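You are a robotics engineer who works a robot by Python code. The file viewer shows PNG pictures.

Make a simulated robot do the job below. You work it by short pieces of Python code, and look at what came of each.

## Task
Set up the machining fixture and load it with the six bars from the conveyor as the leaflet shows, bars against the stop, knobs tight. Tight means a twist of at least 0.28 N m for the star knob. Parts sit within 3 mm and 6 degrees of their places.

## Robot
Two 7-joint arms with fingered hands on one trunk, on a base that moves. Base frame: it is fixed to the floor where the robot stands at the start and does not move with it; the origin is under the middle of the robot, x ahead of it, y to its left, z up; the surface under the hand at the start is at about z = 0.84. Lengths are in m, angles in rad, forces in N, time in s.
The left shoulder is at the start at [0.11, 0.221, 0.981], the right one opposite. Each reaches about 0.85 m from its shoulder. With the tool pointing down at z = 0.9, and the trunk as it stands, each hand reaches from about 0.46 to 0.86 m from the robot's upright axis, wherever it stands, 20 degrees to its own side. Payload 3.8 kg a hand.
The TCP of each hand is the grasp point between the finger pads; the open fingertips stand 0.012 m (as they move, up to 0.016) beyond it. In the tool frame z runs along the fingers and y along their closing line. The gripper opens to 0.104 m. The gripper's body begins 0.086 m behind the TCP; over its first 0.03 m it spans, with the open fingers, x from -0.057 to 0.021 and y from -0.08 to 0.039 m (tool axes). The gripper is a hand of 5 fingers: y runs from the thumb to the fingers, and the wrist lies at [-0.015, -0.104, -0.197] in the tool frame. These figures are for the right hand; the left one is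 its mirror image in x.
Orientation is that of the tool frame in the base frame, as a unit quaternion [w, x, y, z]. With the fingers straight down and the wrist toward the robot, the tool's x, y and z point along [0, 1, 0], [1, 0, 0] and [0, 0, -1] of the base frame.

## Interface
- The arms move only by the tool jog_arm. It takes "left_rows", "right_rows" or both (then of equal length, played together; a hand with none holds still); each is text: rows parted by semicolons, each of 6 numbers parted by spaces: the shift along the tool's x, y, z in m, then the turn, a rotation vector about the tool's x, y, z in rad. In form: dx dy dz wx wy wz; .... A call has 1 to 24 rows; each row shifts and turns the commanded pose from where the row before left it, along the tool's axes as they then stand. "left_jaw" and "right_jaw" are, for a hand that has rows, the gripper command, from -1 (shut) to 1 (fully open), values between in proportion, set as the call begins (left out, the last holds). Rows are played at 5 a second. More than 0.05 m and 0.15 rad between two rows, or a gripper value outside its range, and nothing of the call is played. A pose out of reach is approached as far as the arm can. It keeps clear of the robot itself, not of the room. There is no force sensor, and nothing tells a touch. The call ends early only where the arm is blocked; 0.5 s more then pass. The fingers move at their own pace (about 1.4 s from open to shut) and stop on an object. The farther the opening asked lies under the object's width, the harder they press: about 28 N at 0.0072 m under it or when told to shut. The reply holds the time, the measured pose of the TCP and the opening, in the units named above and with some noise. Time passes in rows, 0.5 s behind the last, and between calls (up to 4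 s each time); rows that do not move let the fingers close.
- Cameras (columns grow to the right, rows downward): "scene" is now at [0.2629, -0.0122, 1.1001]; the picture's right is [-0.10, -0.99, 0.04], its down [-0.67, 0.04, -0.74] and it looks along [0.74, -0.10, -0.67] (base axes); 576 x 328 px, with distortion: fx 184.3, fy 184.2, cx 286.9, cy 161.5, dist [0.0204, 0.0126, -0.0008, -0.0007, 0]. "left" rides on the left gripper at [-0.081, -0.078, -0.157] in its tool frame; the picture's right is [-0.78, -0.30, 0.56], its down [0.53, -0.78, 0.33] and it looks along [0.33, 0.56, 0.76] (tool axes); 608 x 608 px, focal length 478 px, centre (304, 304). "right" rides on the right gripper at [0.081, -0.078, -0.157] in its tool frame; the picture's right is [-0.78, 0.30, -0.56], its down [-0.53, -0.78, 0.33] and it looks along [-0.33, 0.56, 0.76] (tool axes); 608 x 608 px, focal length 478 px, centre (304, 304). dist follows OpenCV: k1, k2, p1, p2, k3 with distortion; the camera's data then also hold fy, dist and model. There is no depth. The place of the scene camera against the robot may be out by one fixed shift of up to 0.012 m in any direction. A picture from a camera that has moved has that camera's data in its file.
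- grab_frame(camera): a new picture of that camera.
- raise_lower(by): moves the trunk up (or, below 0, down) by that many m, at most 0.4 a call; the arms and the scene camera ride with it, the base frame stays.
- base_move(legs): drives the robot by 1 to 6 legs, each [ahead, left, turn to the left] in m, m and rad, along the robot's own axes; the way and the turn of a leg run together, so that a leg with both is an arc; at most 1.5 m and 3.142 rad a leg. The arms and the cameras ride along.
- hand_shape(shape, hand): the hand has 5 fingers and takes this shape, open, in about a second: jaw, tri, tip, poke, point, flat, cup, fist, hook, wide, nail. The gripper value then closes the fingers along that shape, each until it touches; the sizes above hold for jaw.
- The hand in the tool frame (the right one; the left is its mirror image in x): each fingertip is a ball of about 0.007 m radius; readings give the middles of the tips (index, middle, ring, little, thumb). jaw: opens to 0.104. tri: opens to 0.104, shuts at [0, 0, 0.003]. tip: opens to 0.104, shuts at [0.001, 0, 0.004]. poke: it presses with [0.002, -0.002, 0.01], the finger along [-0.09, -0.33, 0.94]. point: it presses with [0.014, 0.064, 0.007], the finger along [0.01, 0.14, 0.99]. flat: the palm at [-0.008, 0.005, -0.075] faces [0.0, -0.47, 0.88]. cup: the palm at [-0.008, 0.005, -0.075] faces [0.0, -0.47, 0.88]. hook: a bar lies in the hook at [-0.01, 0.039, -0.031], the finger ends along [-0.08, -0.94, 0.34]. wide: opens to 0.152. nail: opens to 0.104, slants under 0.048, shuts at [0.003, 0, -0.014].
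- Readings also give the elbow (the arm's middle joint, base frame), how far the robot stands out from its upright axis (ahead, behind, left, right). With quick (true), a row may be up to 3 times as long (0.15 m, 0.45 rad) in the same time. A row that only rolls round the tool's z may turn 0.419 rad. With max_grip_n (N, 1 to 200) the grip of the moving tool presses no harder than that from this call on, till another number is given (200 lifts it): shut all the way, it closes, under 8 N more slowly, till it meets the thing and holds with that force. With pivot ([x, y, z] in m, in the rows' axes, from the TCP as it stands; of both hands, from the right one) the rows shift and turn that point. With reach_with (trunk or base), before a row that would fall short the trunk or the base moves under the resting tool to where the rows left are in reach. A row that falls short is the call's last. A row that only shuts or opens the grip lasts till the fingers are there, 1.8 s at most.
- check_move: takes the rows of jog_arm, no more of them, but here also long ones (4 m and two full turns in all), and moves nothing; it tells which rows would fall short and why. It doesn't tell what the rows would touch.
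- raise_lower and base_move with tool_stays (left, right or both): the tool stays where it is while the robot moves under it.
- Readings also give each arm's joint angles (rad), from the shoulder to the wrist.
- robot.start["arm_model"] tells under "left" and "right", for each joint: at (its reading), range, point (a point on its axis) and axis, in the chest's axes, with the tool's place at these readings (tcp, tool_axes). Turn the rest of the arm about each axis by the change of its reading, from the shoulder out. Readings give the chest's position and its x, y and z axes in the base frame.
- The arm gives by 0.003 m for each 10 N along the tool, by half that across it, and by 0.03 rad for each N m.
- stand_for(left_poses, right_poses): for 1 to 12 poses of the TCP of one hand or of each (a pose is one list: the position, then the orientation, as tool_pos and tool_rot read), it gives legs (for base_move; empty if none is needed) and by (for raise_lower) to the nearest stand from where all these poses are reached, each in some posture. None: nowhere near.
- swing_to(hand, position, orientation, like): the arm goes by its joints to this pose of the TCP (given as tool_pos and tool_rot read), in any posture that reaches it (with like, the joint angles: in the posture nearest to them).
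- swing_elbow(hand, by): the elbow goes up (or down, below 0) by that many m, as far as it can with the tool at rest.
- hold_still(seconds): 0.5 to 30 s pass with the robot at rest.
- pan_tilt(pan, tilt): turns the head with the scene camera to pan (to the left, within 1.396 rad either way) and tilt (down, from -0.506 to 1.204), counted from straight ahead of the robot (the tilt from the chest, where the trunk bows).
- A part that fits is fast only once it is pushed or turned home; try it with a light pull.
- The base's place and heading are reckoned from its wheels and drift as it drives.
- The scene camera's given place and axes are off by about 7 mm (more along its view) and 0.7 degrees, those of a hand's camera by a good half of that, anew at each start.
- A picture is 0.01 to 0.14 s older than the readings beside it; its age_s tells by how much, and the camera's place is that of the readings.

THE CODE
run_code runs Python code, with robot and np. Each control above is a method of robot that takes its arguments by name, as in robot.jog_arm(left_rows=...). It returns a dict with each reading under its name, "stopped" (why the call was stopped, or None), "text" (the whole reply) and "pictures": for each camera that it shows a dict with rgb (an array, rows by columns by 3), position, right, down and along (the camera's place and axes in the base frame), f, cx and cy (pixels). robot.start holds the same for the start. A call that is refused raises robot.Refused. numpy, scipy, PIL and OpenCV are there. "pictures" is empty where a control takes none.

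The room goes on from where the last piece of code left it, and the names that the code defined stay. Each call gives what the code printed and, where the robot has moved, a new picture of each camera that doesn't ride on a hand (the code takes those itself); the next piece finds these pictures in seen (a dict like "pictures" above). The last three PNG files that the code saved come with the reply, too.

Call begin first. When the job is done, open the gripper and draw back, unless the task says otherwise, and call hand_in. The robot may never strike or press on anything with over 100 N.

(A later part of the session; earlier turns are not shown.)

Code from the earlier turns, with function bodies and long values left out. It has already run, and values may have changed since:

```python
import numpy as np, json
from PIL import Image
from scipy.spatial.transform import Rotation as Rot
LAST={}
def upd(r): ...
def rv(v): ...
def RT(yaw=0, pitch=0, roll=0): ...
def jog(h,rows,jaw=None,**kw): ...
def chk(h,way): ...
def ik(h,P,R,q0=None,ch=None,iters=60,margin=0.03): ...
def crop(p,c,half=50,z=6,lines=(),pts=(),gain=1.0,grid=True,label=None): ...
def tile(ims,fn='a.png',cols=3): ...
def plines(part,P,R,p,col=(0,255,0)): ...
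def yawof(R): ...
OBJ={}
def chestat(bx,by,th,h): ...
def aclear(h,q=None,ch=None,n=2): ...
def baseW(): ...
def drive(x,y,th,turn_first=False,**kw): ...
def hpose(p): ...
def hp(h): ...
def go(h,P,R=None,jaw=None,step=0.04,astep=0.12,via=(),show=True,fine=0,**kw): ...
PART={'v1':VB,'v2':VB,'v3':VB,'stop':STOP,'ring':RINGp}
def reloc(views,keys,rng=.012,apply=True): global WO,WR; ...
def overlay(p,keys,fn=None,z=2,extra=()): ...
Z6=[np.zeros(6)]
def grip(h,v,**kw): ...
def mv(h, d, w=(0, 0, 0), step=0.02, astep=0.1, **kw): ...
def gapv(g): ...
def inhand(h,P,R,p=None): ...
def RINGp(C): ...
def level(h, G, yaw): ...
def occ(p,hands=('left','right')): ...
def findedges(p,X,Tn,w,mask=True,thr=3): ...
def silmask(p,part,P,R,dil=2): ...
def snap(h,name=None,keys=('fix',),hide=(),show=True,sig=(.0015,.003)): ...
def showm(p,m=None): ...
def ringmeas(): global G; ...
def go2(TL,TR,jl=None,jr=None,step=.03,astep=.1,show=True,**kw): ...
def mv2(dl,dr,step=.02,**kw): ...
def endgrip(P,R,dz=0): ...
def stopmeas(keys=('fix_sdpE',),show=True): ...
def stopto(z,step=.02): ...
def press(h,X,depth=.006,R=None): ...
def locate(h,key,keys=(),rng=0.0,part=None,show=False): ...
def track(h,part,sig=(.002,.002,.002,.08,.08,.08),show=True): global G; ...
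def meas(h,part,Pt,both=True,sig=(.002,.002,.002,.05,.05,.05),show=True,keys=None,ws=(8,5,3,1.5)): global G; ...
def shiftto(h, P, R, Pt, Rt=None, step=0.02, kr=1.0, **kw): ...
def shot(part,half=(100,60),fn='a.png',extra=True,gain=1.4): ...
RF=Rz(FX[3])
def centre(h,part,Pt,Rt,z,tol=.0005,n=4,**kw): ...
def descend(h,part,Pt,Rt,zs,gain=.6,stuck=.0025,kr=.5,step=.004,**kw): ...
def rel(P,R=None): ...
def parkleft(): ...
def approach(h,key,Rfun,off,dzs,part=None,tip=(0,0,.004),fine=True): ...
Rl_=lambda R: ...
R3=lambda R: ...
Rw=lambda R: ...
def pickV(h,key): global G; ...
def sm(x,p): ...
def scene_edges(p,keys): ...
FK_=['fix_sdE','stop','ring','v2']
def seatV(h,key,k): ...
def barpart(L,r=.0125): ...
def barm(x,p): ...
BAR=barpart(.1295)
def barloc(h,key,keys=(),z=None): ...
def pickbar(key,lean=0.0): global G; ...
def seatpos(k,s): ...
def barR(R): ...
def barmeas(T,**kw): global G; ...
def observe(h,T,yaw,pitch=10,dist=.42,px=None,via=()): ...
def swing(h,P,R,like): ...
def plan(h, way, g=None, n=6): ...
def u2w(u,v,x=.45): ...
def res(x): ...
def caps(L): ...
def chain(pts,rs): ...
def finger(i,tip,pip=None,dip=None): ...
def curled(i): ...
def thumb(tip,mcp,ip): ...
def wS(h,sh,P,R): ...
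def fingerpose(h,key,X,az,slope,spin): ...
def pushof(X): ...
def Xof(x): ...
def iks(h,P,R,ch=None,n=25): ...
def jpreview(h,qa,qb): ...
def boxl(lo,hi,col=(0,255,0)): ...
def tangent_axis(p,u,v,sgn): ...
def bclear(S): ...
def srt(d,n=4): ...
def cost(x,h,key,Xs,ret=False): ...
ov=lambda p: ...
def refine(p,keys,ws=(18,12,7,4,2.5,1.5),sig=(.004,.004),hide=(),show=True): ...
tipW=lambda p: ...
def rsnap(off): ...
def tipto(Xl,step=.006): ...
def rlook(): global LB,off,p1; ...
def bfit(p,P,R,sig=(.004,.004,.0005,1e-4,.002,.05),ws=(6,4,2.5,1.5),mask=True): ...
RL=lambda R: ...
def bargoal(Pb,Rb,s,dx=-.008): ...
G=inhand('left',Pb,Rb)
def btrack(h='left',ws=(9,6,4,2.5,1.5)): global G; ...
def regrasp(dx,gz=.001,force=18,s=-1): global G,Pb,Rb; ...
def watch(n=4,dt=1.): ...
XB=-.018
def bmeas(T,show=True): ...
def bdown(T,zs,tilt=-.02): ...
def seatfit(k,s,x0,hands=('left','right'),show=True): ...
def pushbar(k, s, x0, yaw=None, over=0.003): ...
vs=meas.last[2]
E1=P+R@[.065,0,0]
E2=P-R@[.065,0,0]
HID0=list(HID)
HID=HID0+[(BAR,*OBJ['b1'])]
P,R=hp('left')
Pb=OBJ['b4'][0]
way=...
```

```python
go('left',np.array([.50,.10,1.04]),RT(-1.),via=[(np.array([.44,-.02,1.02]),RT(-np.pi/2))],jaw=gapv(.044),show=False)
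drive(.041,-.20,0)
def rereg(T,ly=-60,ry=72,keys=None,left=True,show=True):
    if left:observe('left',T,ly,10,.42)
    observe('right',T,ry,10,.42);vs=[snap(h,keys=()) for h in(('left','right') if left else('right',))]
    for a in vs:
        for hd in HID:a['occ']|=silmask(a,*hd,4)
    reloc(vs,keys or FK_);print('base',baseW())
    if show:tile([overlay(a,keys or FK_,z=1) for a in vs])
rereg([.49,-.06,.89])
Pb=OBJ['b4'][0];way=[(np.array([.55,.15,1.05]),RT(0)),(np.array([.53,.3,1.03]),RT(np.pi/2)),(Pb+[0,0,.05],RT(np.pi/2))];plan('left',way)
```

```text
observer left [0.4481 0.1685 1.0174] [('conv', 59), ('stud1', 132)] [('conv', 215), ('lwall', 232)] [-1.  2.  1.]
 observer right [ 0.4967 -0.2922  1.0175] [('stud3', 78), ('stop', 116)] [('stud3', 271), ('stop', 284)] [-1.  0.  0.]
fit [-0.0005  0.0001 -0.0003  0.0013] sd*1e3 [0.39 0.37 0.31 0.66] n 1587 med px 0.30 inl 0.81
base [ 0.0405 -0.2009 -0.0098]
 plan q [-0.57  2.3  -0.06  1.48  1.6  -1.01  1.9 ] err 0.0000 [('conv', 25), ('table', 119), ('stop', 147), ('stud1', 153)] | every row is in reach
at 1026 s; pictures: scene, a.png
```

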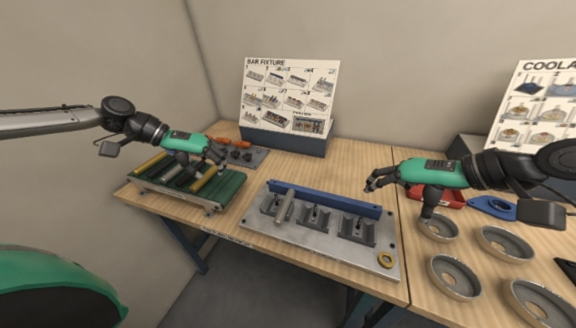

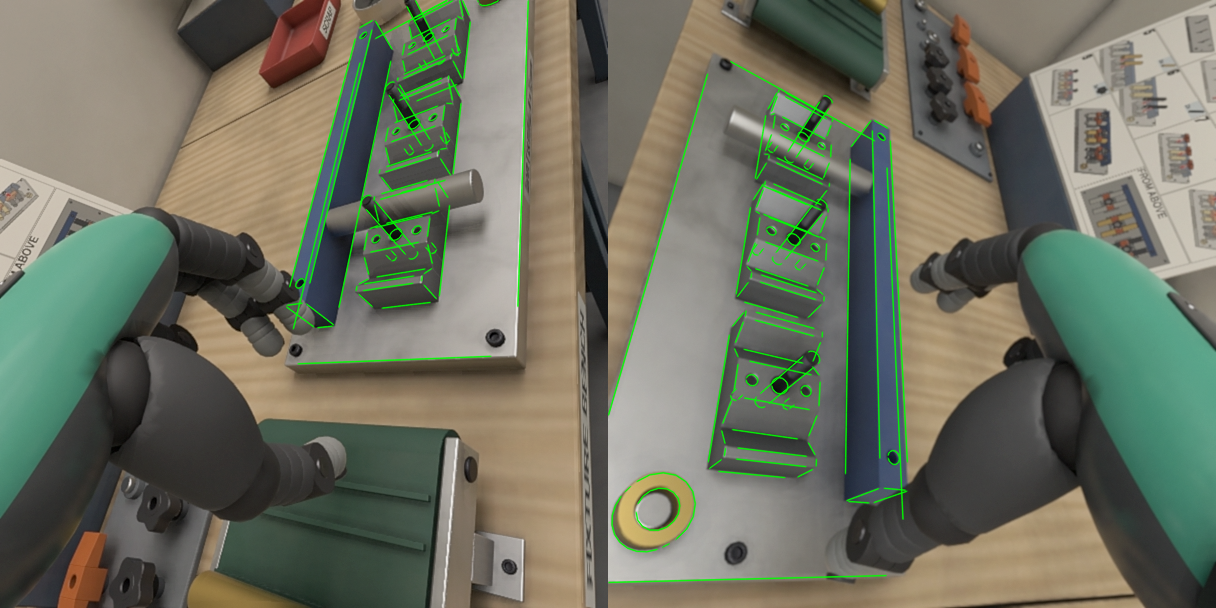

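```python
print(LAST['left_joint angles'])
go('left',np.array([.56,.05,1.05]),RT(-.5));upd(robot.swing_elbow(hand='left',by=-.10));print(LAST['left_joint angles'],LAST['left_elbow'])
way=[(np.array([.57,.12,1.05]),RT(.5)),(np.array([.54,.3,1.03]),RT(np.pi/2)),(Pb+[0,0,.05],RT(np.pi/2))];plan('left',way)
```

```text
[0.641, 1.815, -0.759, 1.864, 2.52, -0.937, -1.278]
left at [0.5629 0.0501 1.0501] err [2.9 0.1 0.1] [-0.27  0.01 -0.09] gap 0.0428 q [0.932, 1.061, -0.599, 1.881, 1.269, -1.319, 0.112] [('conv', 209), ('table', 253)]
[0.686, 0.572, -0.079, 1.881, 0.88, -1.733, -0.106] [0.2355, 0.0941, 1.0253]
 plan q [ 0.9   1.31 -0.78  1.49  0.75 -1.67  1.63] err 0.0000 [('conv', 25), ('table', 119), ('a_conv', 124), ('stud1', 125)] | every row is in reach
at 1032 s; pictures: scene
```

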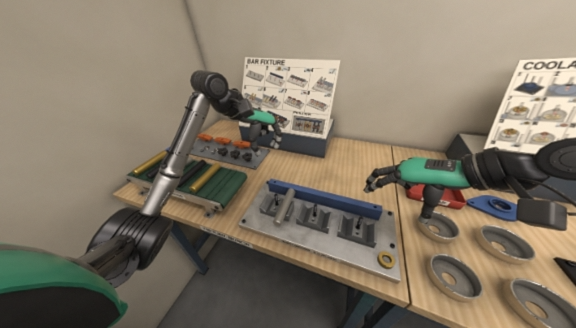

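```python
go('left',*way[-1],via=way[:-1])
pl=snap('left',keys=());Pb,Rb=bfit(pl,*OBJ['b4'],sig=(.004,.004,.001,1e-4,.002,.03),ws=(9,6,4,2.5,1.5))
Image.fromarray(crop(pl,(304,304),300,2,plines(BAR,Pb,Rb,pl),gain=1.2)).save('a.png')
```

```text
left at [0.4995 0.3965 0.9742] err [-6.5  0.  -0.1] [0.07 0.27 0.1 ] gap 0.0428 q [0.728, 1.293, -0.581, 1.517, 0.695, -1.698, 1.611] [('conv', 184), ('lwall', 243)]
 bar [0.5057 0.3967 0.9248] yaw -0.003 n 28 med 0.07
at 1039 s; pictures: scene, a.png
```

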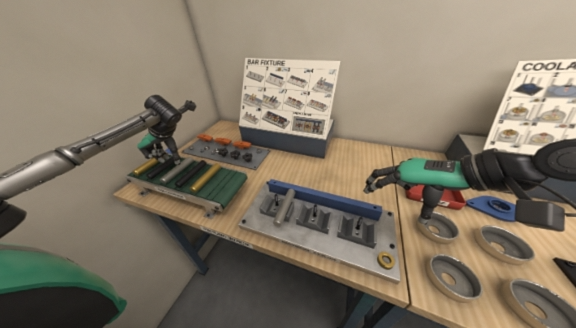

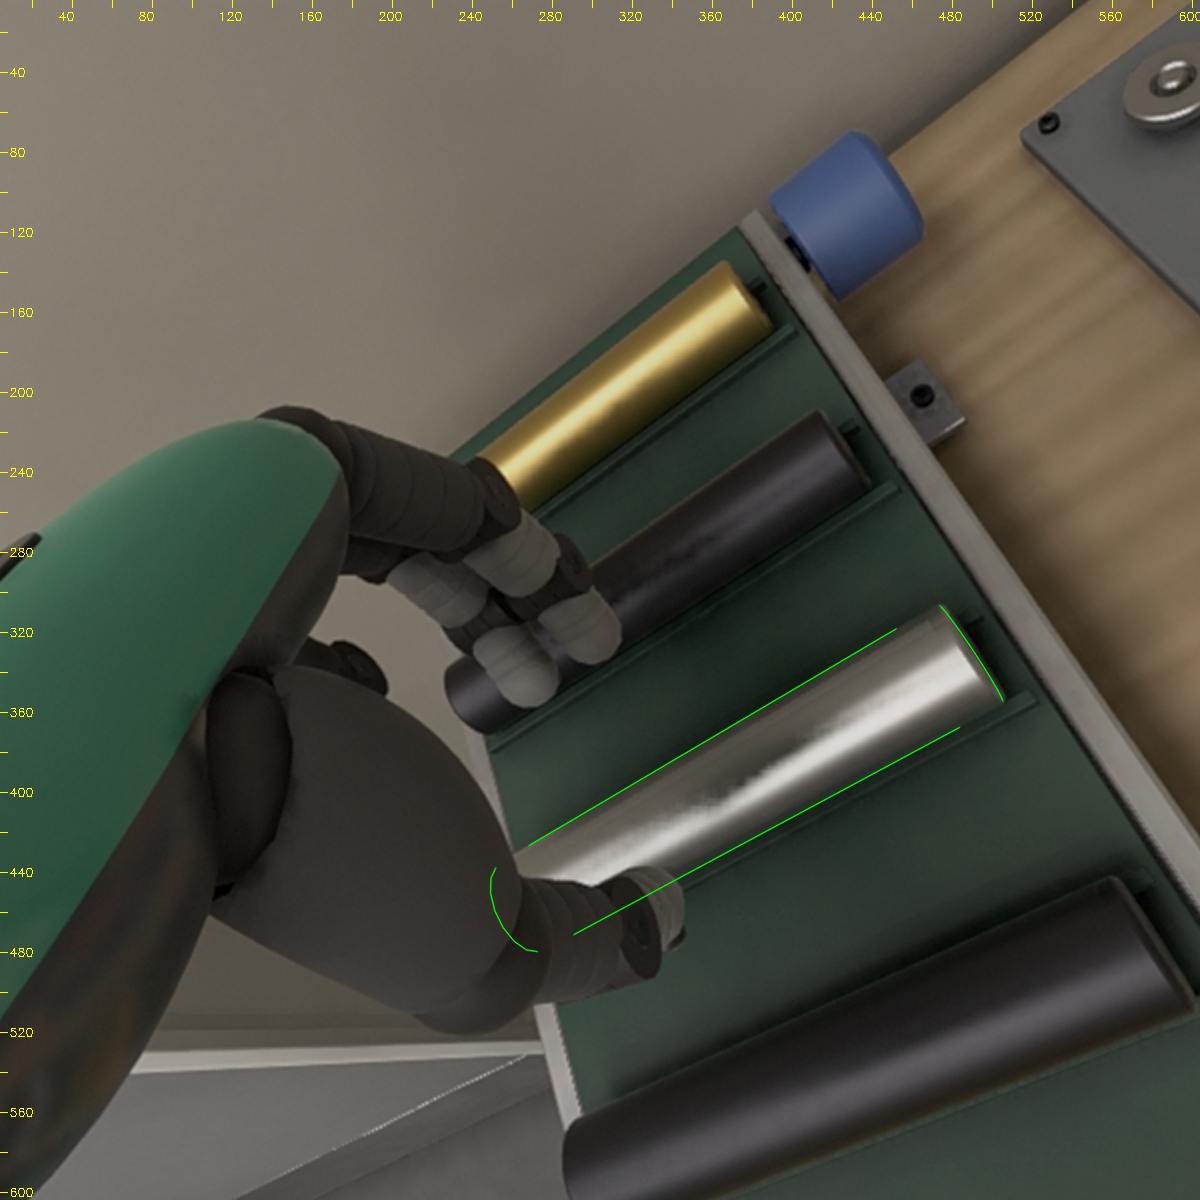

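```python
def pickbar2(key,s,force=17,gz=.0012):
    global G
    Pb,Rb=OBJ[key]
    for dz in(.022,0,0):
        pl=snap('left',keys=());Pb,Rb=bfit(pl,Pb,Rb,sig=(.003,.003,.0008,1e-4,.002,.02),ws=(7,4,2.5,1.5));Rg=RT(yawof(Rb)+s*np.pi/2)
        T=Pb-Rg@[0,-.0022,gz]+[0,0,dz];e=T-hpose(pl)[0];print('  move',np.round(e*1e3,1))
        if np.linalg.norm(e)>.03 and dz==0:raise Exception('too far')
        if np.linalg.norm(e)>.0009:mv('left',e,Rot.from_matrix(Rg@hpose(pl)[1].T).as_rotvec(),step=.008)
    grip('left',-1,max_grip_n=force);G=inhand('left',Pb,Rb);btrack()
    mv('left',[0,0,.02],step=.005);P,R,p=btrack()
    Image.fromarray(crop(p,(330,360),160,3,plines(BAR,P,R,p),gain=1.3)).save('a.png')
OBJ['b4']=(Pb,Rb);pickbar2('b4',1)
```

```text
bar [0.5062 0.3966 0.9248] yaw -0.003 n 29 med 0.06
  move [  6.6   2.5 -26.2]
 bar [0.5049 0.396  0.924 ] yaw 0.000 n 22 med 0.14
  move [ -2.3  -0.5 -21.8]
 bar [0.506  0.3962 0.9231] yaw -0.000 n 21 med 0.12
  move [-1.5  1.2  0.3]
gap 0.0195 [[-0.0096, 0.0147, 0.004], [0.0088, 0.0157, 0.0031], [0.0254, -0.0065, -0.0629], [0.0357, -0.009, -0.0681], [-0.0004, -0.0191, 0.0028]]
 G [-0.4 -2.3  0.5] axis [ 1.     0.002 -0.007] P [0.5059 0.396  0.9238] gap 0.0195 med 0.07 n 14
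 G [-1.5 -2.3  0.7] axis [ 1.    -0.013  0.013] P [0.505  0.3959 0.9459] gap 0.0195 med 0.06 n 19
at 1051 s; pictures: scene, a.png
```

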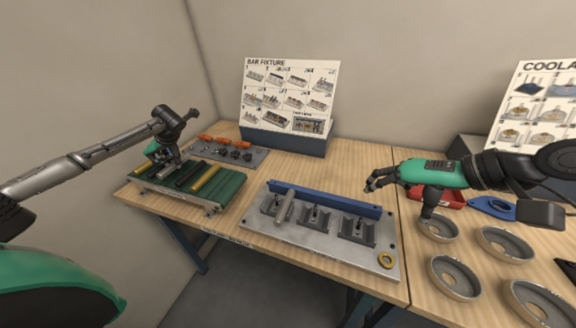

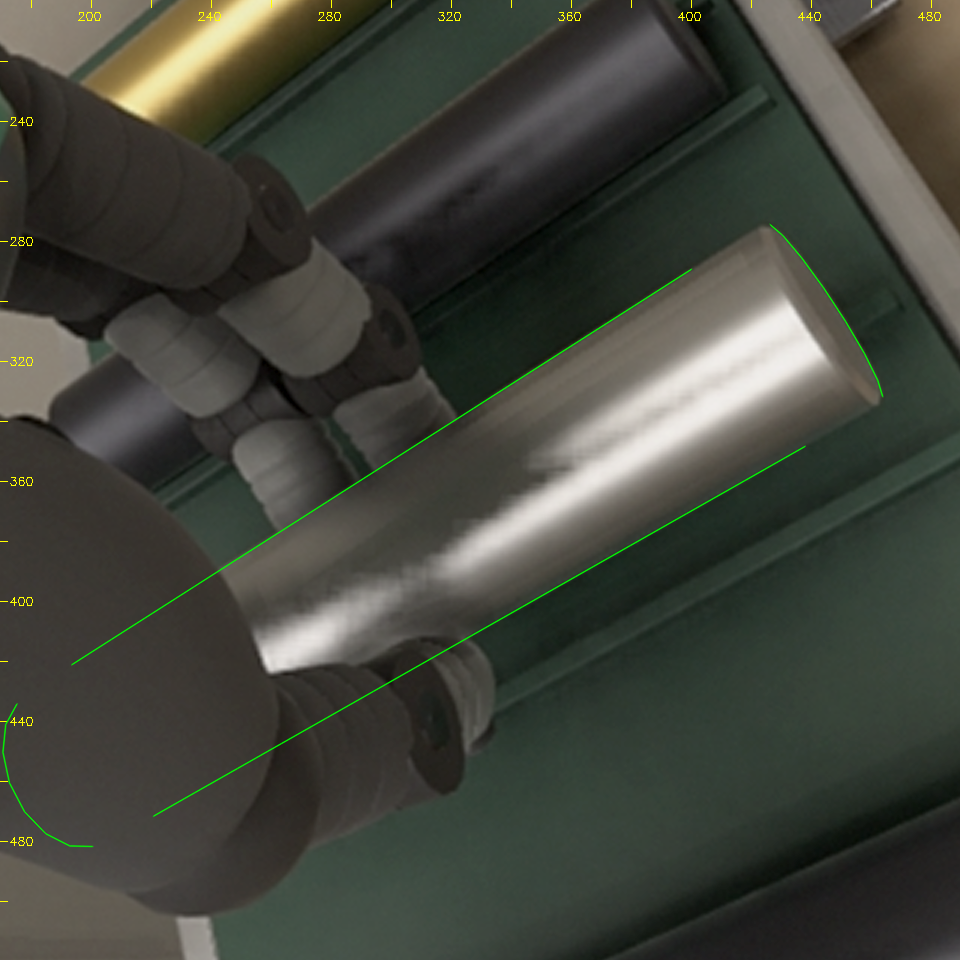

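```python
def carryway(k,s,z=.98):
    Tg=seatpos(k,s)+[XB,0,0];Rg=RT(s*np.pi/2);P,R=hp('left');end=np.r_[Tg[:2],z]-Rg@G[0]*[1,1,0]
    return Tg,[(np.r_[P[:2],z],R),(np.r_[.52,(P[1]+end[1])/2,z],Rg),(end,Rg)]
def qtrace(way,n=4):
    q=np.array(LAST['left_joint angles']);P,R=hp('left');out=[]
    for P1,R1 in way:
        w=Rot.from_matrix(R1@R.T).as_rotvec()
        for t in np.linspace(0,1,n+1)[1:]:q,e=ik('left',P+(P1-P)*t,rv(w*t)@R,q)
        P,R=P1,R1;print('   q',np.round(q,2),'e %.3f'%e)
Tg,way=carryway(0,1);print(LAST['left_joint angles']);qtrace(way);print(chk('left',way+[(Tg+[0,0,.008],way[-1][1])]).split('\n')[0])
```

```text
[0.726, 1.265, -0.628, 1.475, 0.677, -1.648, 1.632]
   q [ 0.78  1.28 -0.61  1.49  0.69 -1.71  1.58] e 0.000
   q [ 1.22  1.13 -1.14  1.77  0.83 -1.98  2.04] e 0.000
   q [ 1.79  0.79 -1.83  1.95  1.33 -1.98  2.69] e 0.000
every row is in reach
at 1053 s; pictures: scene
```

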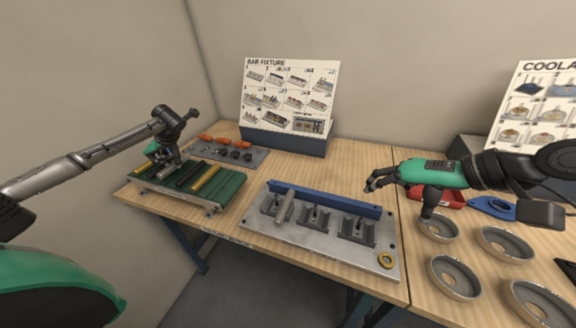

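```python
upd(robot.swing_elbow(hand='left',by=.07));print(LAST['left_joint angles'],LAST['left_elbow']);btrack()
Tg,way=carryway(0,1);qtrace(way)
```

```text
[1.702, 1.36, -1.848, 1.471, 0.962, -1.461, 1.798] [0.2091, 0.2371, 1.2128]
 G [-1.5 -2.1  1. ] axis [ 0.999 -0.019  0.031] P [0.5079 0.3967 0.9439] gap 0.0195 med 0.06 n 21
   q [ 1.76  1.37 -1.82  1.48  0.96 -1.53  1.74] e 0.000
   q [ 1.74  1.15 -1.79  1.77  1.05 -1.81  2.17] e 0.000
   q [ 1.78  0.79 -1.84  1.95  1.33 -1.97  2.69] e 0.000
at 1058 s; pictures: scene
```

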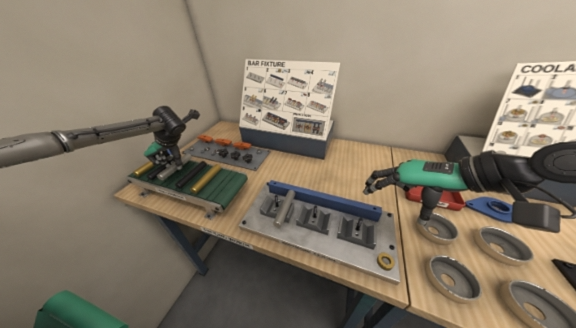

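```python
go('left',*way[1],via=way[:1],step=.014);btrack();go('left',*way[2],step=.014)
P,R=bmeas(Tg);shot(BAR,(150,100))
```

```text
left at [0.5195 0.2139 0.9801] err [-0.5 -0.1  0.1] [-0.17  0.28  0.11] gap 0.0195 q [1.691, 1.15, -1.756, 1.768, 1.042, -1.812, 2.169] [('conv', 197), ('stud1', 215)]
 G [-2.8 -1.4  1.6] axis [ 0.997 -0.003 -0.076] P [0.5223 0.2122 0.9786] gap 0.0195 med 0.30 n 18
left at [0.4749 0.0283 0.9785] err [-0.9 -0.8 -1.5] [ 0.1  -0.03 -0.38] gap 0.0194 q [1.922, 0.757, -1.984, 1.963, 1.408, -1.887, 2.721] [('stud2', 197), ('stud1', 205)]
 off [-2.4  1.8 79.8] axis [ 1.    -0.024 -0.001] G [-1.4 -1.6  2.2] gap 0.0194 med 0.16 n 36
at 1069 s; pictures: scene, a.png
```

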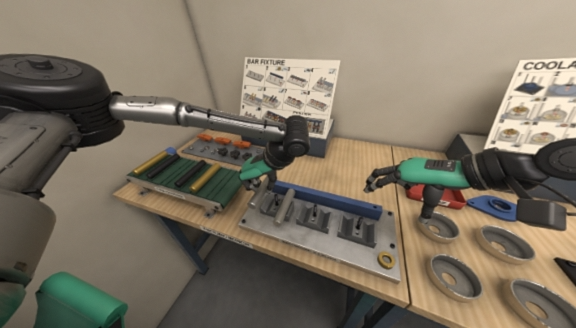

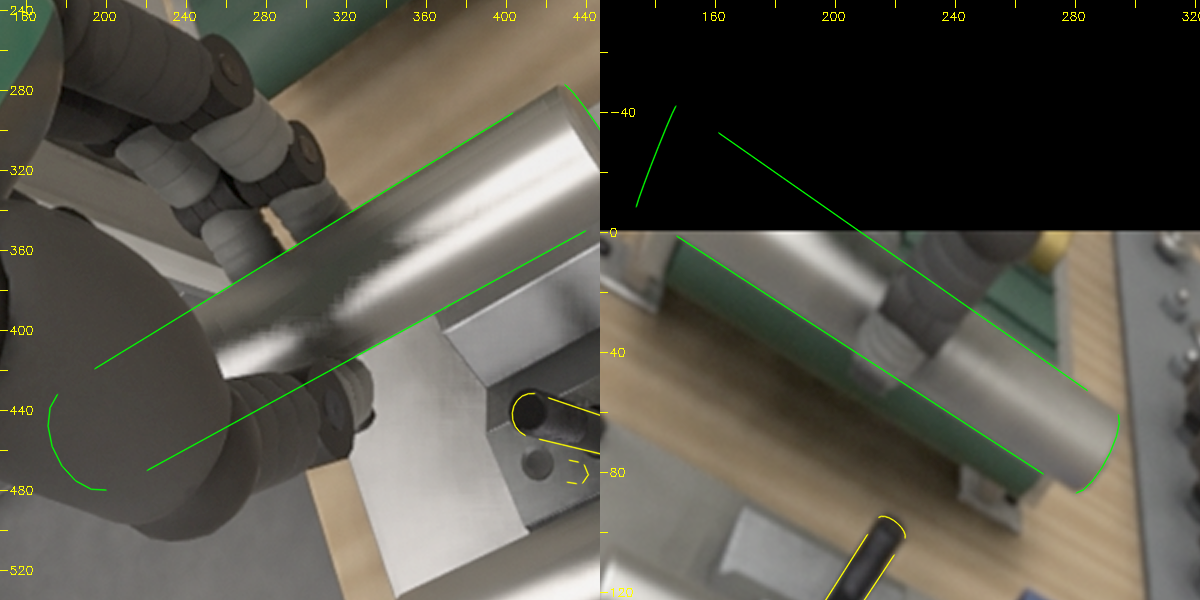

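```python
def setdown(k,s):
    Tg=seatpos(k,s)+[XB,0,0];P,R=bdown(Tg,[.048,.022,.011])
    zt=.8934+.007+.0038-G[0][2]-Tg[2];print(' touch at',zt);P,R=bdown(Tg,[zt-.0012])
    if P[2]-Tg[2]>.012 or np.abs((P-Tg)[1])>.003 or P[0]<.473:raise Exception('check')
    for f in(6,3,2):grip('left',-1,max_grip_n=f)
    grip('left',gapv(.032),max_grip_n=200);mv('left',[-.003,0,.06],step=.012)
    P,R=seatfit(k,s,XB);shot(BAR,(150,100));return P,R
P,R=setdown(0,1)
```

```text
off [ 0.1 -0.1 49.7] axis [ 1.     0.001 -0.012] G [-2.  -1.9  1.3] gap 0.019 med 0.26 n 49
 off [-0.2  0.1 21.8] axis [ 1.     0.003 -0.011] G [-2.  -1.2  2.5] gap 0.0186 med 0.29 n 50
 off [ 0.8  0.3 11.2] axis [ 1.    -0.011 -0.014] G [-1.9 -1.   2.8] gap 0.0186 med 0.29 n 45
 touch at 0.005070254490415871
 off [-0.   0.1  6.6] axis [ 1.     0.003 -0.022] G [-1.9 -1.1  2.9] gap 0.0187 med 0.33 n 42
gap 0.0184 [[-0.0096, 0.0147, 0.004], [0.0102, 0.0155, 0.0045], [0.0241, -0.0034, -0.0652], [0.0369, -0.0057, -0.0713], [0.0014, -0.0201, 0.0031]]
gap 0.0188 [[-0.0096, 0.0147, 0.004], [0.0078, 0.0163, 0.0044], [0.0253, -0.0054, -0.0636], [0.036, -0.0053, -0.0693], [0.0002, -0.0213, 0.0029]]
gap 0.0203 [[-0.0089, 0.0161, 0.0035], [0.0087, 0.0159, 0.0045], [0.0252, -0.0057, -0.0597], [0.0374, -0.0071, -0.0659], [-0.0001, -0.0201, 0.004]]
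gap 0.0303 [[-0.0074, 0.0219, 0.0039], [0.0094, 0.0211, 0.0037], [0.0246, -0.008, -0.0564], [0.0355, -0.0088, -0.0638], [0.0004, -0.0215, 0.0031]]
 seat off [-18.2   1.2  -1.3] axis [ 1.    -0.001  0.002] sd [0.1 0.1 0.2] med 0.19 n 55
at 1088 s; pictures: scene, a.png
```

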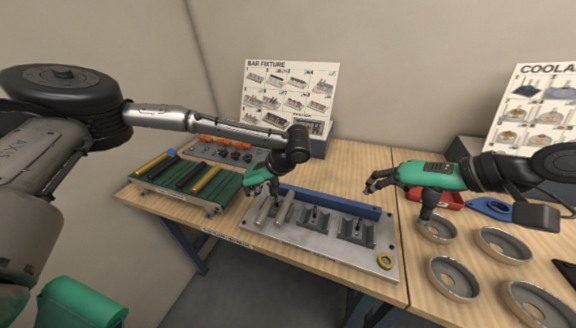

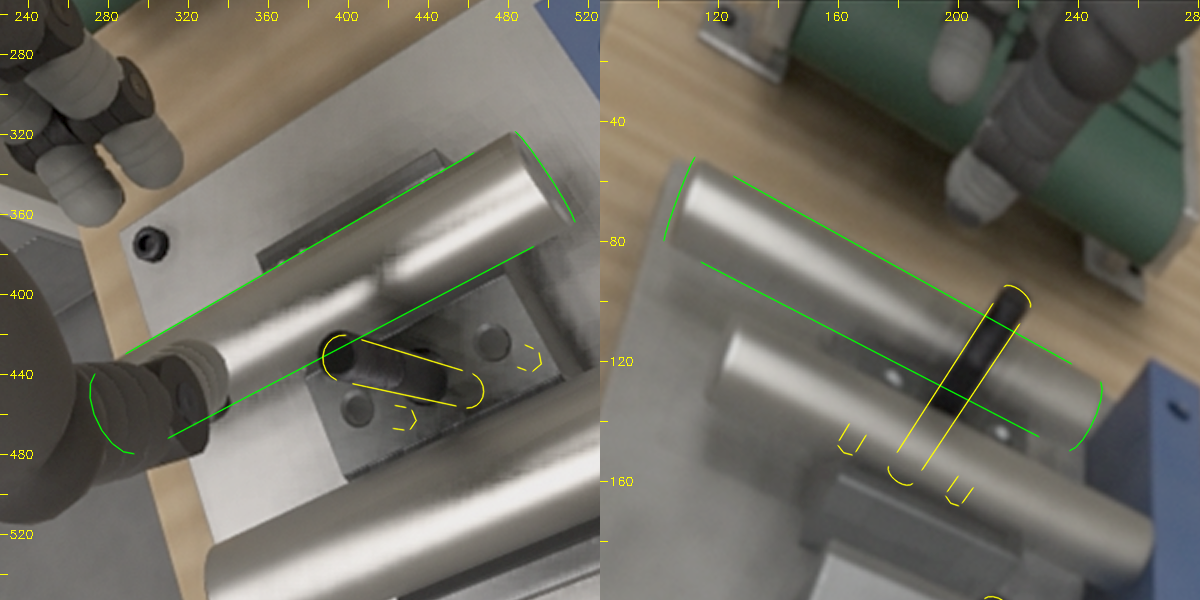

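```python
P,R=hp('left');way=[(np.array([.49,.03,1.0]),RT(np.pi/2)),(np.array([.50,.03,1.0]),RT(0)),(np.array([.45,.03,.98]),RT(-np.pi/2))];qtrace(way)
go('left',*way[-1],via=way[:-1])
```

```text
q [ 1.94  0.74 -1.96  1.89  1.43 -1.9   2.66] e 0.000
   q [ 2.09  1.27 -2.11  2.25  1.01 -1.07  1.15] e 0.000
   q [ 2.01  1.28 -2.09  1.91  2.21 -1.06 -1.19] e 0.000
left at [0.4497 0.0292 0.9816] err [-0.3 -0.8  1.6] [ 0.16 -0.17 -0.06] gap 0.0336 q [1.897, 1.293, -1.981, 1.909, 2.176, -1.07, -1.169] [('conv', 196), ('stud1', 228)]
at 1097 s; pictures: scene
```

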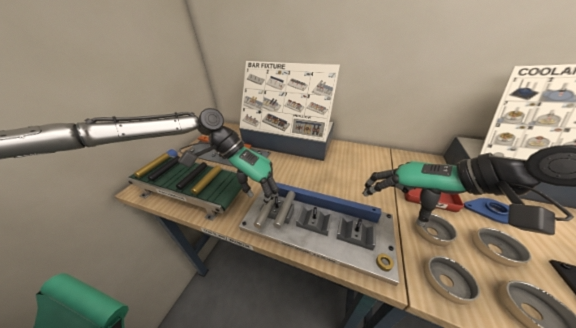

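```python
upd(robot.swing_elbow(hand='left',by=-.13));print(LAST['left_joint angles'],LAST['left_elbow'],aclear('left'))
qtrace([(np.array([.387,.034,.935]),RT(-np.pi/2)),(np.array([.387,.034,.90]),RT(-np.pi/2))])
```

```text
[0.586, 1.07, -0.433, 1.908, 1.744, -1.484, -0.991] [0.2057, 0.2072, 1.1036] [('conv', 179), ('stud1', 229)]
   q [ 0.21  1.31 -0.31  2.1   1.82 -1.22 -1.07] e 0.000
   q [ 0.18  1.26 -0.36  2.06  1.76 -1.18 -1.12] e 0.000
at 1102 s; pictures: scene
```

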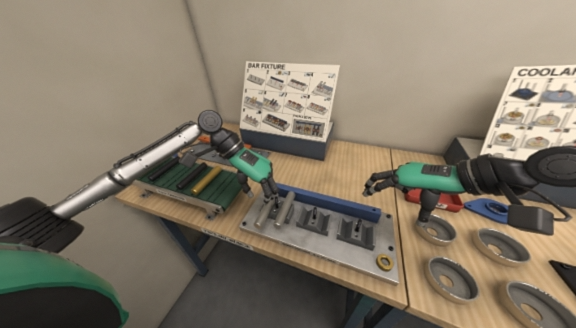

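```python
pushbar(0,1,-.0185,yaw=-np.pi/2,over=.005);P,R=seatfit(0,1,0);shot(BAR,(150,100));print(LAST['left_joint angles'])
```

```text
pushed; off [0.1 0.  0. ] hand err [-2.   0.5 -1.6] tip [0.0089 0.0038 0.0009] -> [[-0.0076, 0.0082, 0.0042], [0.0092, 0.0084, 0.0038]] None
 seat off [ 0.6 -0.1 -0.3] axis [ 1.     0.004 -0.006] sd [0.2 0.1 0.2] med 0.36 n 43
[0.353, 1.215, -0.335, 2.054, 1.789, -1.33, -1.026]
at 1116 s; pictures: scene, a.png
```

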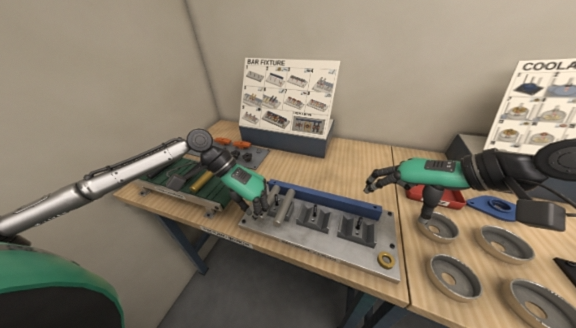

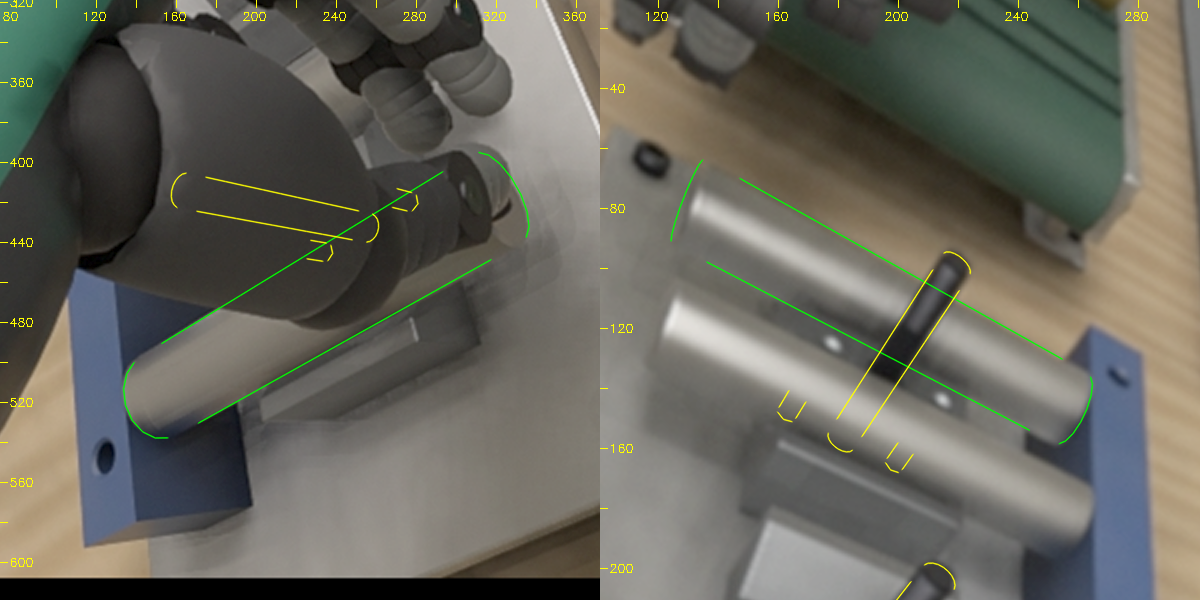

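```python
def pushbar(k,s,x0,over=.005):
    T=seatpos(k,s);Rg=RT(-np.pi/2);ax=RF[:,0];t=np.array([.009,.0084,.004])
    jog('left',Z6,jaw=gapv(.004),max_grip_n=200)
    A=T+ax*(x0-.065-.007-.009)-Rg@t;B=T+ax*(-.065-.0068+over)-Rg@t
    go('left',A+[0,0,.04],Rg,step=.025,show=False);p=snap('left',keys=FK_,hide=HID,show=False);off=hpose(p)[0]-p['raw_hp'][0]
    if np.linalg.norm(off)>.004:print('big off',off);off*=0
    go('left',A-off,Rg,step=.012,show=False);r=go('left',B-off,Rg,step=.004,show=False)
    print(' pushed; off',np.round(off*1e3,1),'hand err',np.round((hp('left')[0]+off-B)*1e3,1),LAST['left_fingertips'][1],r.get('stopped'),LAST['left_joint angles'])
    mv('left',[-.008,0,0],step=.004);mv('left',[0,0,.05],step=.02)
OBJ['b4']=(seatpos(0,1),RF);HID=HID+[(BAR,*OBJ['b4'])];PART['b4']=BAR
go('left',np.array([.52,.06,1.03]),RT(-1.),via=[(np.array([.44,.03,1.0]),RT(-np.pi/2))],jaw=gapv(.044))
drive(.041,-.32,0)
def rereg(T,ry=72,keys=None,show=True):
    observe('right',T,ry,10,.42);vs=[snap(h,keys=()) for h in('left','right')]
    for a in vs:
        for hd in HID:a['occ']|=silmask(a,*hd,4)
    reloc(vs,keys or FK_);print('base',baseW())
    if show:tile([overlay(a,keys or FK_,z=1) for a in vs])
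rereg([.49,-.14,.89])
Pb=OBJ['b2'][0];way=[(np.array([.55,0,1.04]),RT(0)),(np.array([.54,.15,1.02]),RT(np.pi/2)),(Pb+[0,0,.05],RT(np.pi/2))];qtrace(way)
```

```text
left at [0.52   0.0593 1.0296] err [ 0.  -0.7 -0.4] [-0.06 -0.02  0.29] gap 0.0436 q [0.724, 1.075, -0.393, 1.85, 1.569, -1.395, -0.483] [('conv', 204), ('table', 252)]
 observer right [ 0.4967 -0.3722  1.0175] [('stud3', 102), ('stop', 117)] [('table', 285), ('stop', 323)] [-1. -1.  1.]
fit [ 0.0005 -0.0018  0.0004 -0.0003] sd*1e3 [0.39 0.37 0.3  0.69] n 1586 med px 0.37 inl 0.78
base [ 0.0453 -0.3221 -0.0066]
   q [ 0.72  1.17 -0.43  1.99  1.02 -1.38  0.56] e 0.000
   q [ 1.19  1.11 -0.96  1.61  0.74 -1.98  1.8 ] e 0.000
   q [ 1.05  1.33 -0.97  1.5   0.79 -1.66  1.67] e 0.000
at 1126 s; pictures: scene, a.png
```

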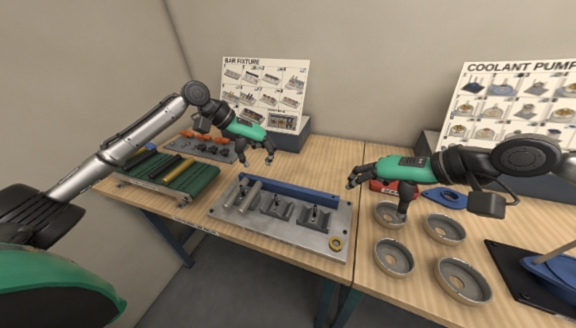

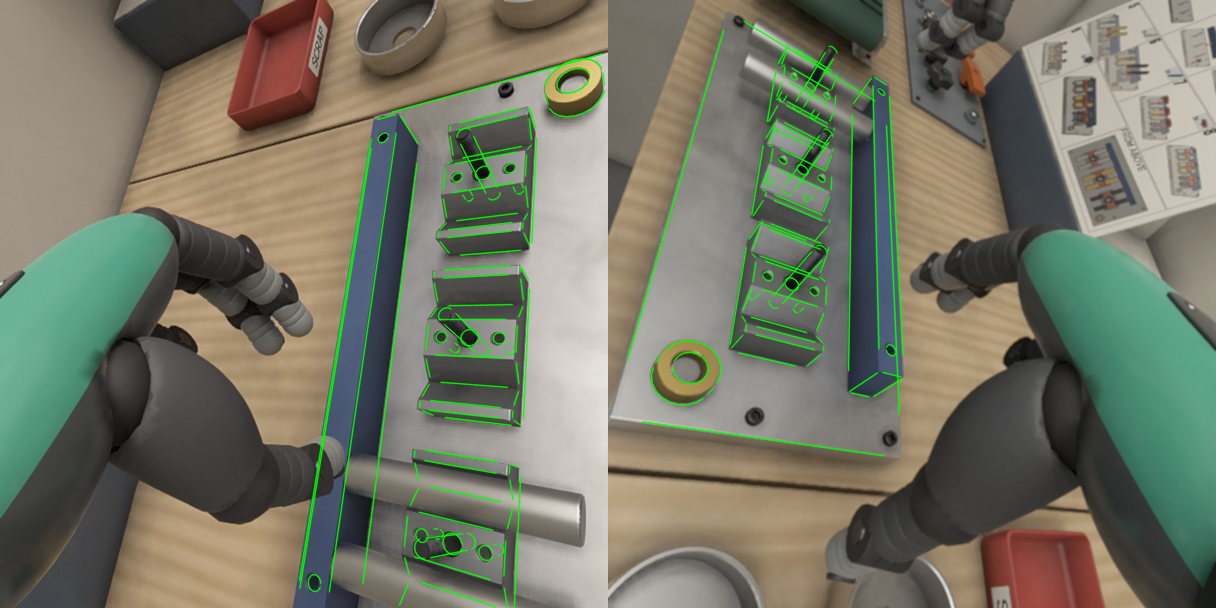

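```python
go('left',*way[-1],via=way[:-1]);upd(robot.swing_elbow(hand='left',by=float(np.clip(1.225-LAST['left_elbow'][2],0.01,.1))));print(LAST['left_joint angles'],LAST['left_elbow'])
pickbar2('b2',1);Tg,way=carryway(1,1);qtrace(way)
```

```text
left at [0.5065 0.2717 0.9723] err [ 0.5  2.9 -2. ] [ 0.19  0.06 -0.05] gap 0.0436 q [0.911, 1.319, -0.81, 1.506, 0.756, -1.667, 1.649] [('conv', 186), ('stud1', 236)]
[1.854, 1.36, -1.95, 1.503, 0.983, -1.515, 1.78] [0.168, 0.1224, 1.2234]
 bar [0.5053 0.2688 0.9242] yaw -0.003 n 27 med 0.05
  move [ -0.5  -0.1 -26.2]
 bar [0.5064 0.2693 0.9242] yaw -0.002 n 22 med 0.08
  move [ -0.5   1.2 -23.3]
 bar [0.5058 0.269  0.9234] yaw -0.002 n 26 med 0.13
  move [ 1.5 -0.3  1. ]
gap 0.0208 [[-0.0091, 0.0158, 0.0047], [0.0092, 0.0157, 0.0033], [0.0253, -0.0075, -0.0606], [0.0358, -0.0068, -0.0665], [-0.0003, -0.0176, 0.003]]
 G [-0.1 -1.2  1.2] axis [ 1.    -0.005  0.006] P [0.5059 0.2696 0.9228] gap 0.0208 med 0.09 n 20
 G [-0.3 -0.8  1.8] axis [ 1.    -0.014  0.004] P [0.5052 0.2691 0.9429] gap 0.0197 med 0.05 n 20
   q [ 1.84  1.37 -1.91  1.51  0.98 -1.54  1.77] e 0.000
   q [ 1.81  1.13 -1.88  1.78  1.09 -1.79  2.19] e 0.000
   q [ 1.77  0.78 -1.82  1.94  1.33 -1.98  2.69] e 0.000
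at 1148 s; pictures: scene, a.png
```

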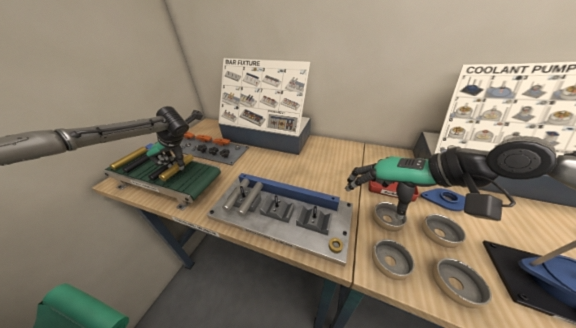

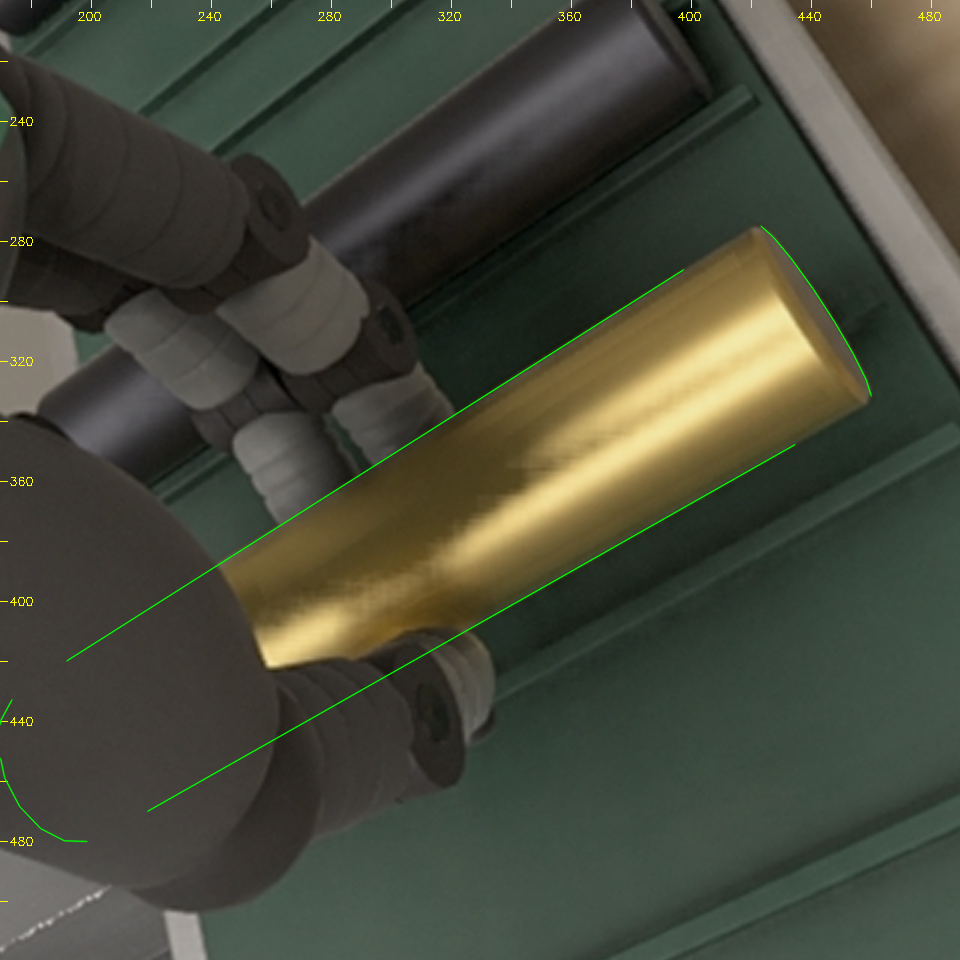

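```python
grip('left',-1,max_grip_n=20);btrack();upd(robot.hold_still(seconds=2));btrack();print(LAST['left_fingertips'])
```

```text
gap 0.0193 [[-0.0082, 0.0162, 0.0037], [0.0097, 0.0156, 0.0032], [0.0247, -0.0049, -0.066], [0.0379, -0.0048, -0.0701], [-0.0003, -0.0176, 0.003]]
 G [ 0.1 -0.6  2.1] axis [ 1.    -0.002  0.008] P [0.505  0.2695 0.9425] gap 0.0193 med 0.11 n 20
 G [ 0.3 -0.7  2.1] axis [ 1.   -0.01  0.01] P [0.5047 0.2694 0.9425] gap 0.0189 med 0.10 n 18
[[-0.0082, 0.0162, 0.0037], [0.0097, 0.0156, 0.0032], [0.0247, -0.0049, -0.066], [0.0379, -0.0048, -0.0701], [-0.0003, -0.0176, 0.003]]
at 1153 s; pictures: scene
```

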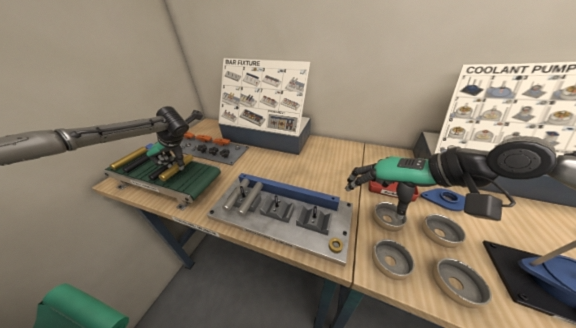

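```python
mv('left',[0,0,-.0185],step=.005);grip('left',gapv(.044),max_grip_n=200)
def pickbar2(key,s,force=18,gz=-.0003,dzs=(.022,0,0)):
    global G
    Pb,Rb=OBJ[key]
    for dz in dzs:
        pl=snap('left',keys=());Pb,Rb=bfit(pl,Pb,Rb,sig=(.003,.003,.0008,1e-4,.002,.02),ws=(7,4,2.5,1.5));Rg=RT(yawof(Rb)+s*np.pi/2)
        T=Pb-Rg@[0,-.002,gz]+[0,0,dz];e=T-hpose(pl)[0];print('  move',np.round(e*1e3,1))
        if np.linalg.norm(e)>.03 and dz==0:raise Exception('too far')
        if np.linalg.norm(e)>.0009:mv('left',e,Rot.from_matrix(Rg@hpose(pl)[1].T).as_rotvec(),step=.008)
    grip('left',-1,max_grip_n=force);G=inhand('left',Pb,Rb);btrack()
    mv('left',[0,0,.02],step=.005);P,R,p=btrack()
    Image.fromarray(crop(p,(330,360),160,3,plines(BAR,P,R,p),gain=1.3)).save('a.png')
pickbar2('b2',1,dzs=(0,0))
```

```text
gap 0.0436 [[-0.0085, 0.0296, 0.0037], [0.0087, 0.0285, 0.0037], [0.0244, -0.0058, -0.0557], [0.0355, -0.0073, -0.0616], [0.0003, -0.0297, 0.0031]]
 bar [0.5044 0.2694 0.9242] yaw 0.000 n 21 med 0.04
  move [-2.1  1.3 -3.2]
 bar [0.5038 0.2689 0.9236] yaw 0.000 n 21 med 0.10
  move [0.7 0.1 0.4]
gap 0.0214 [[-0.0088, 0.0152, 0.0042], [0.0093, 0.0151, 0.0045], [0.025, -0.0071, -0.0583], [0.0359, -0.0078, -0.0637], [-0.0004, -0.0193, 0.0021]]
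 G [-1.  -2.4 -1.5] axis [ 1.     0.011 -0.018] P [0.5043 0.2696 0.9237] gap 0.0214 med 0.09 n 17
 G [-4.  -4.  -0.6] axis [ 0.999  0.031 -0.027] P [0.5069 0.268  0.9441] gap 0.0178 med 0.21 n 9
at 1164 s; pictures: scene, a.png
```

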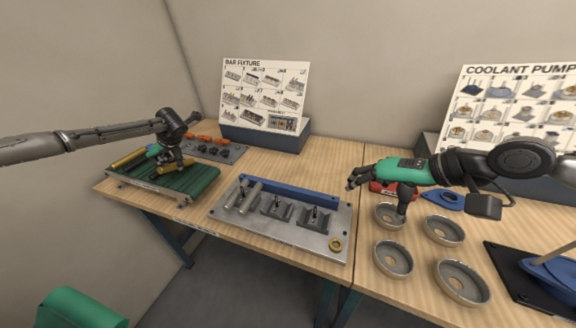

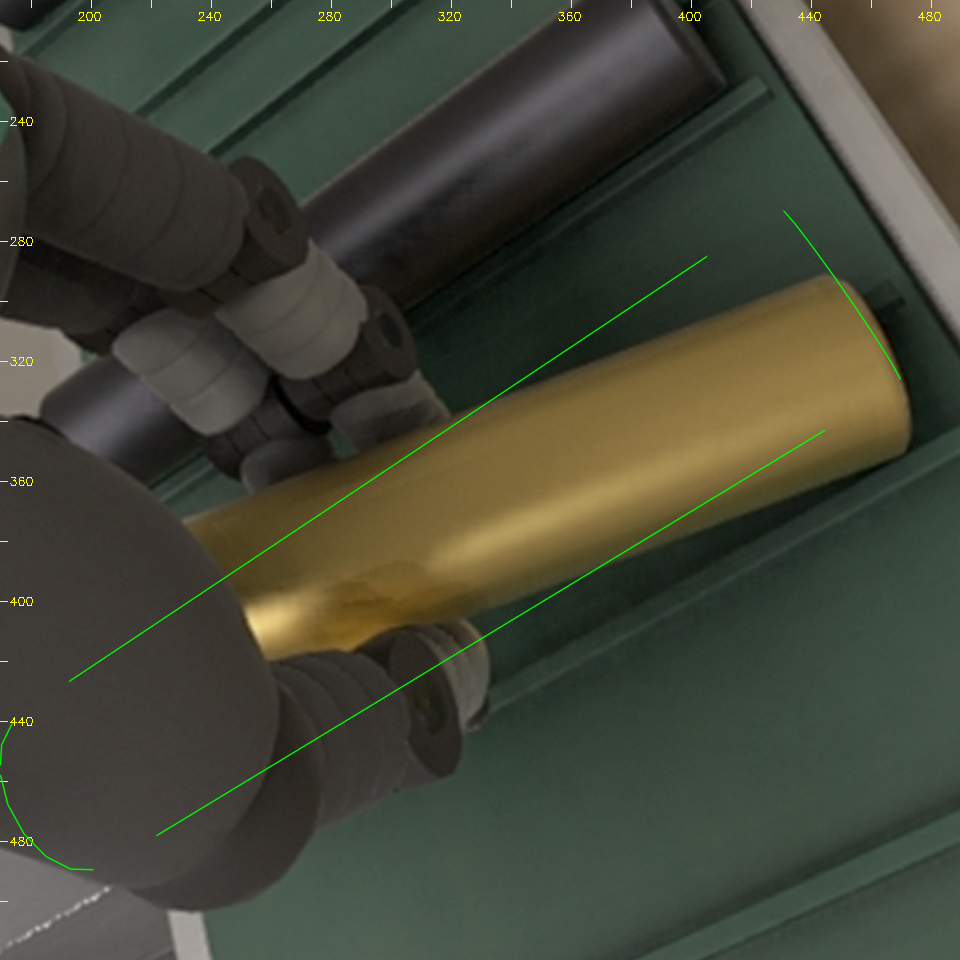

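```python
print(LAST['left_fingertips'])
mv('left',[0,0,-.0175],step=.004);grip('left',-1,max_grip_n=4);grip('left',gapv(.044),max_grip_n=200)
pl=snap('left',keys=());Pb,Rb=bfit(pl,*OBJ['b2'],sig=(.004,.003,.001,1e-4,.004,.02),ws=(9,7,4,2.5,1.5));print(inhand('left',Pb,Rb,pl)[0])
Image.fromarray(crop(pl,(330,360),160,3,plines(BAR,Pb,Rb,pl),gain=1.3)).save('a.png')
```

```text
[[-0.0081, 0.0152, 0.003], [0.0091, 0.0125, 0.0024], [0.0245, -0.0041, -0.0659], [0.0369, -0.0066, -0.0696], [0.0007, -0.0159, 0.0014]]
gap 0.0108 [[-0.0086, 0.0113, 0.0041], [0.0085, 0.008, 0.004], [0.0245, -0.0041, -0.0659], [0.0369, -0.0066, -0.0696], [-0.0003, -0.0122, 0.0021]]
gap 0.0443 [[-0.0085, 0.0294, 0.0038], [0.0093, 0.0297, 0.0046], [0.025, -0.0059, -0.0565], [0.0361, -0.0079, -0.0628], [0.0003, -0.0306, 0.0033]]
 bar [0.5086 0.2686 0.9244] yaw 0.005 n 26 med 0.08
[-0.0049 -0.0016  0.0017]
at 1170 s; pictures: scene, a.png
```

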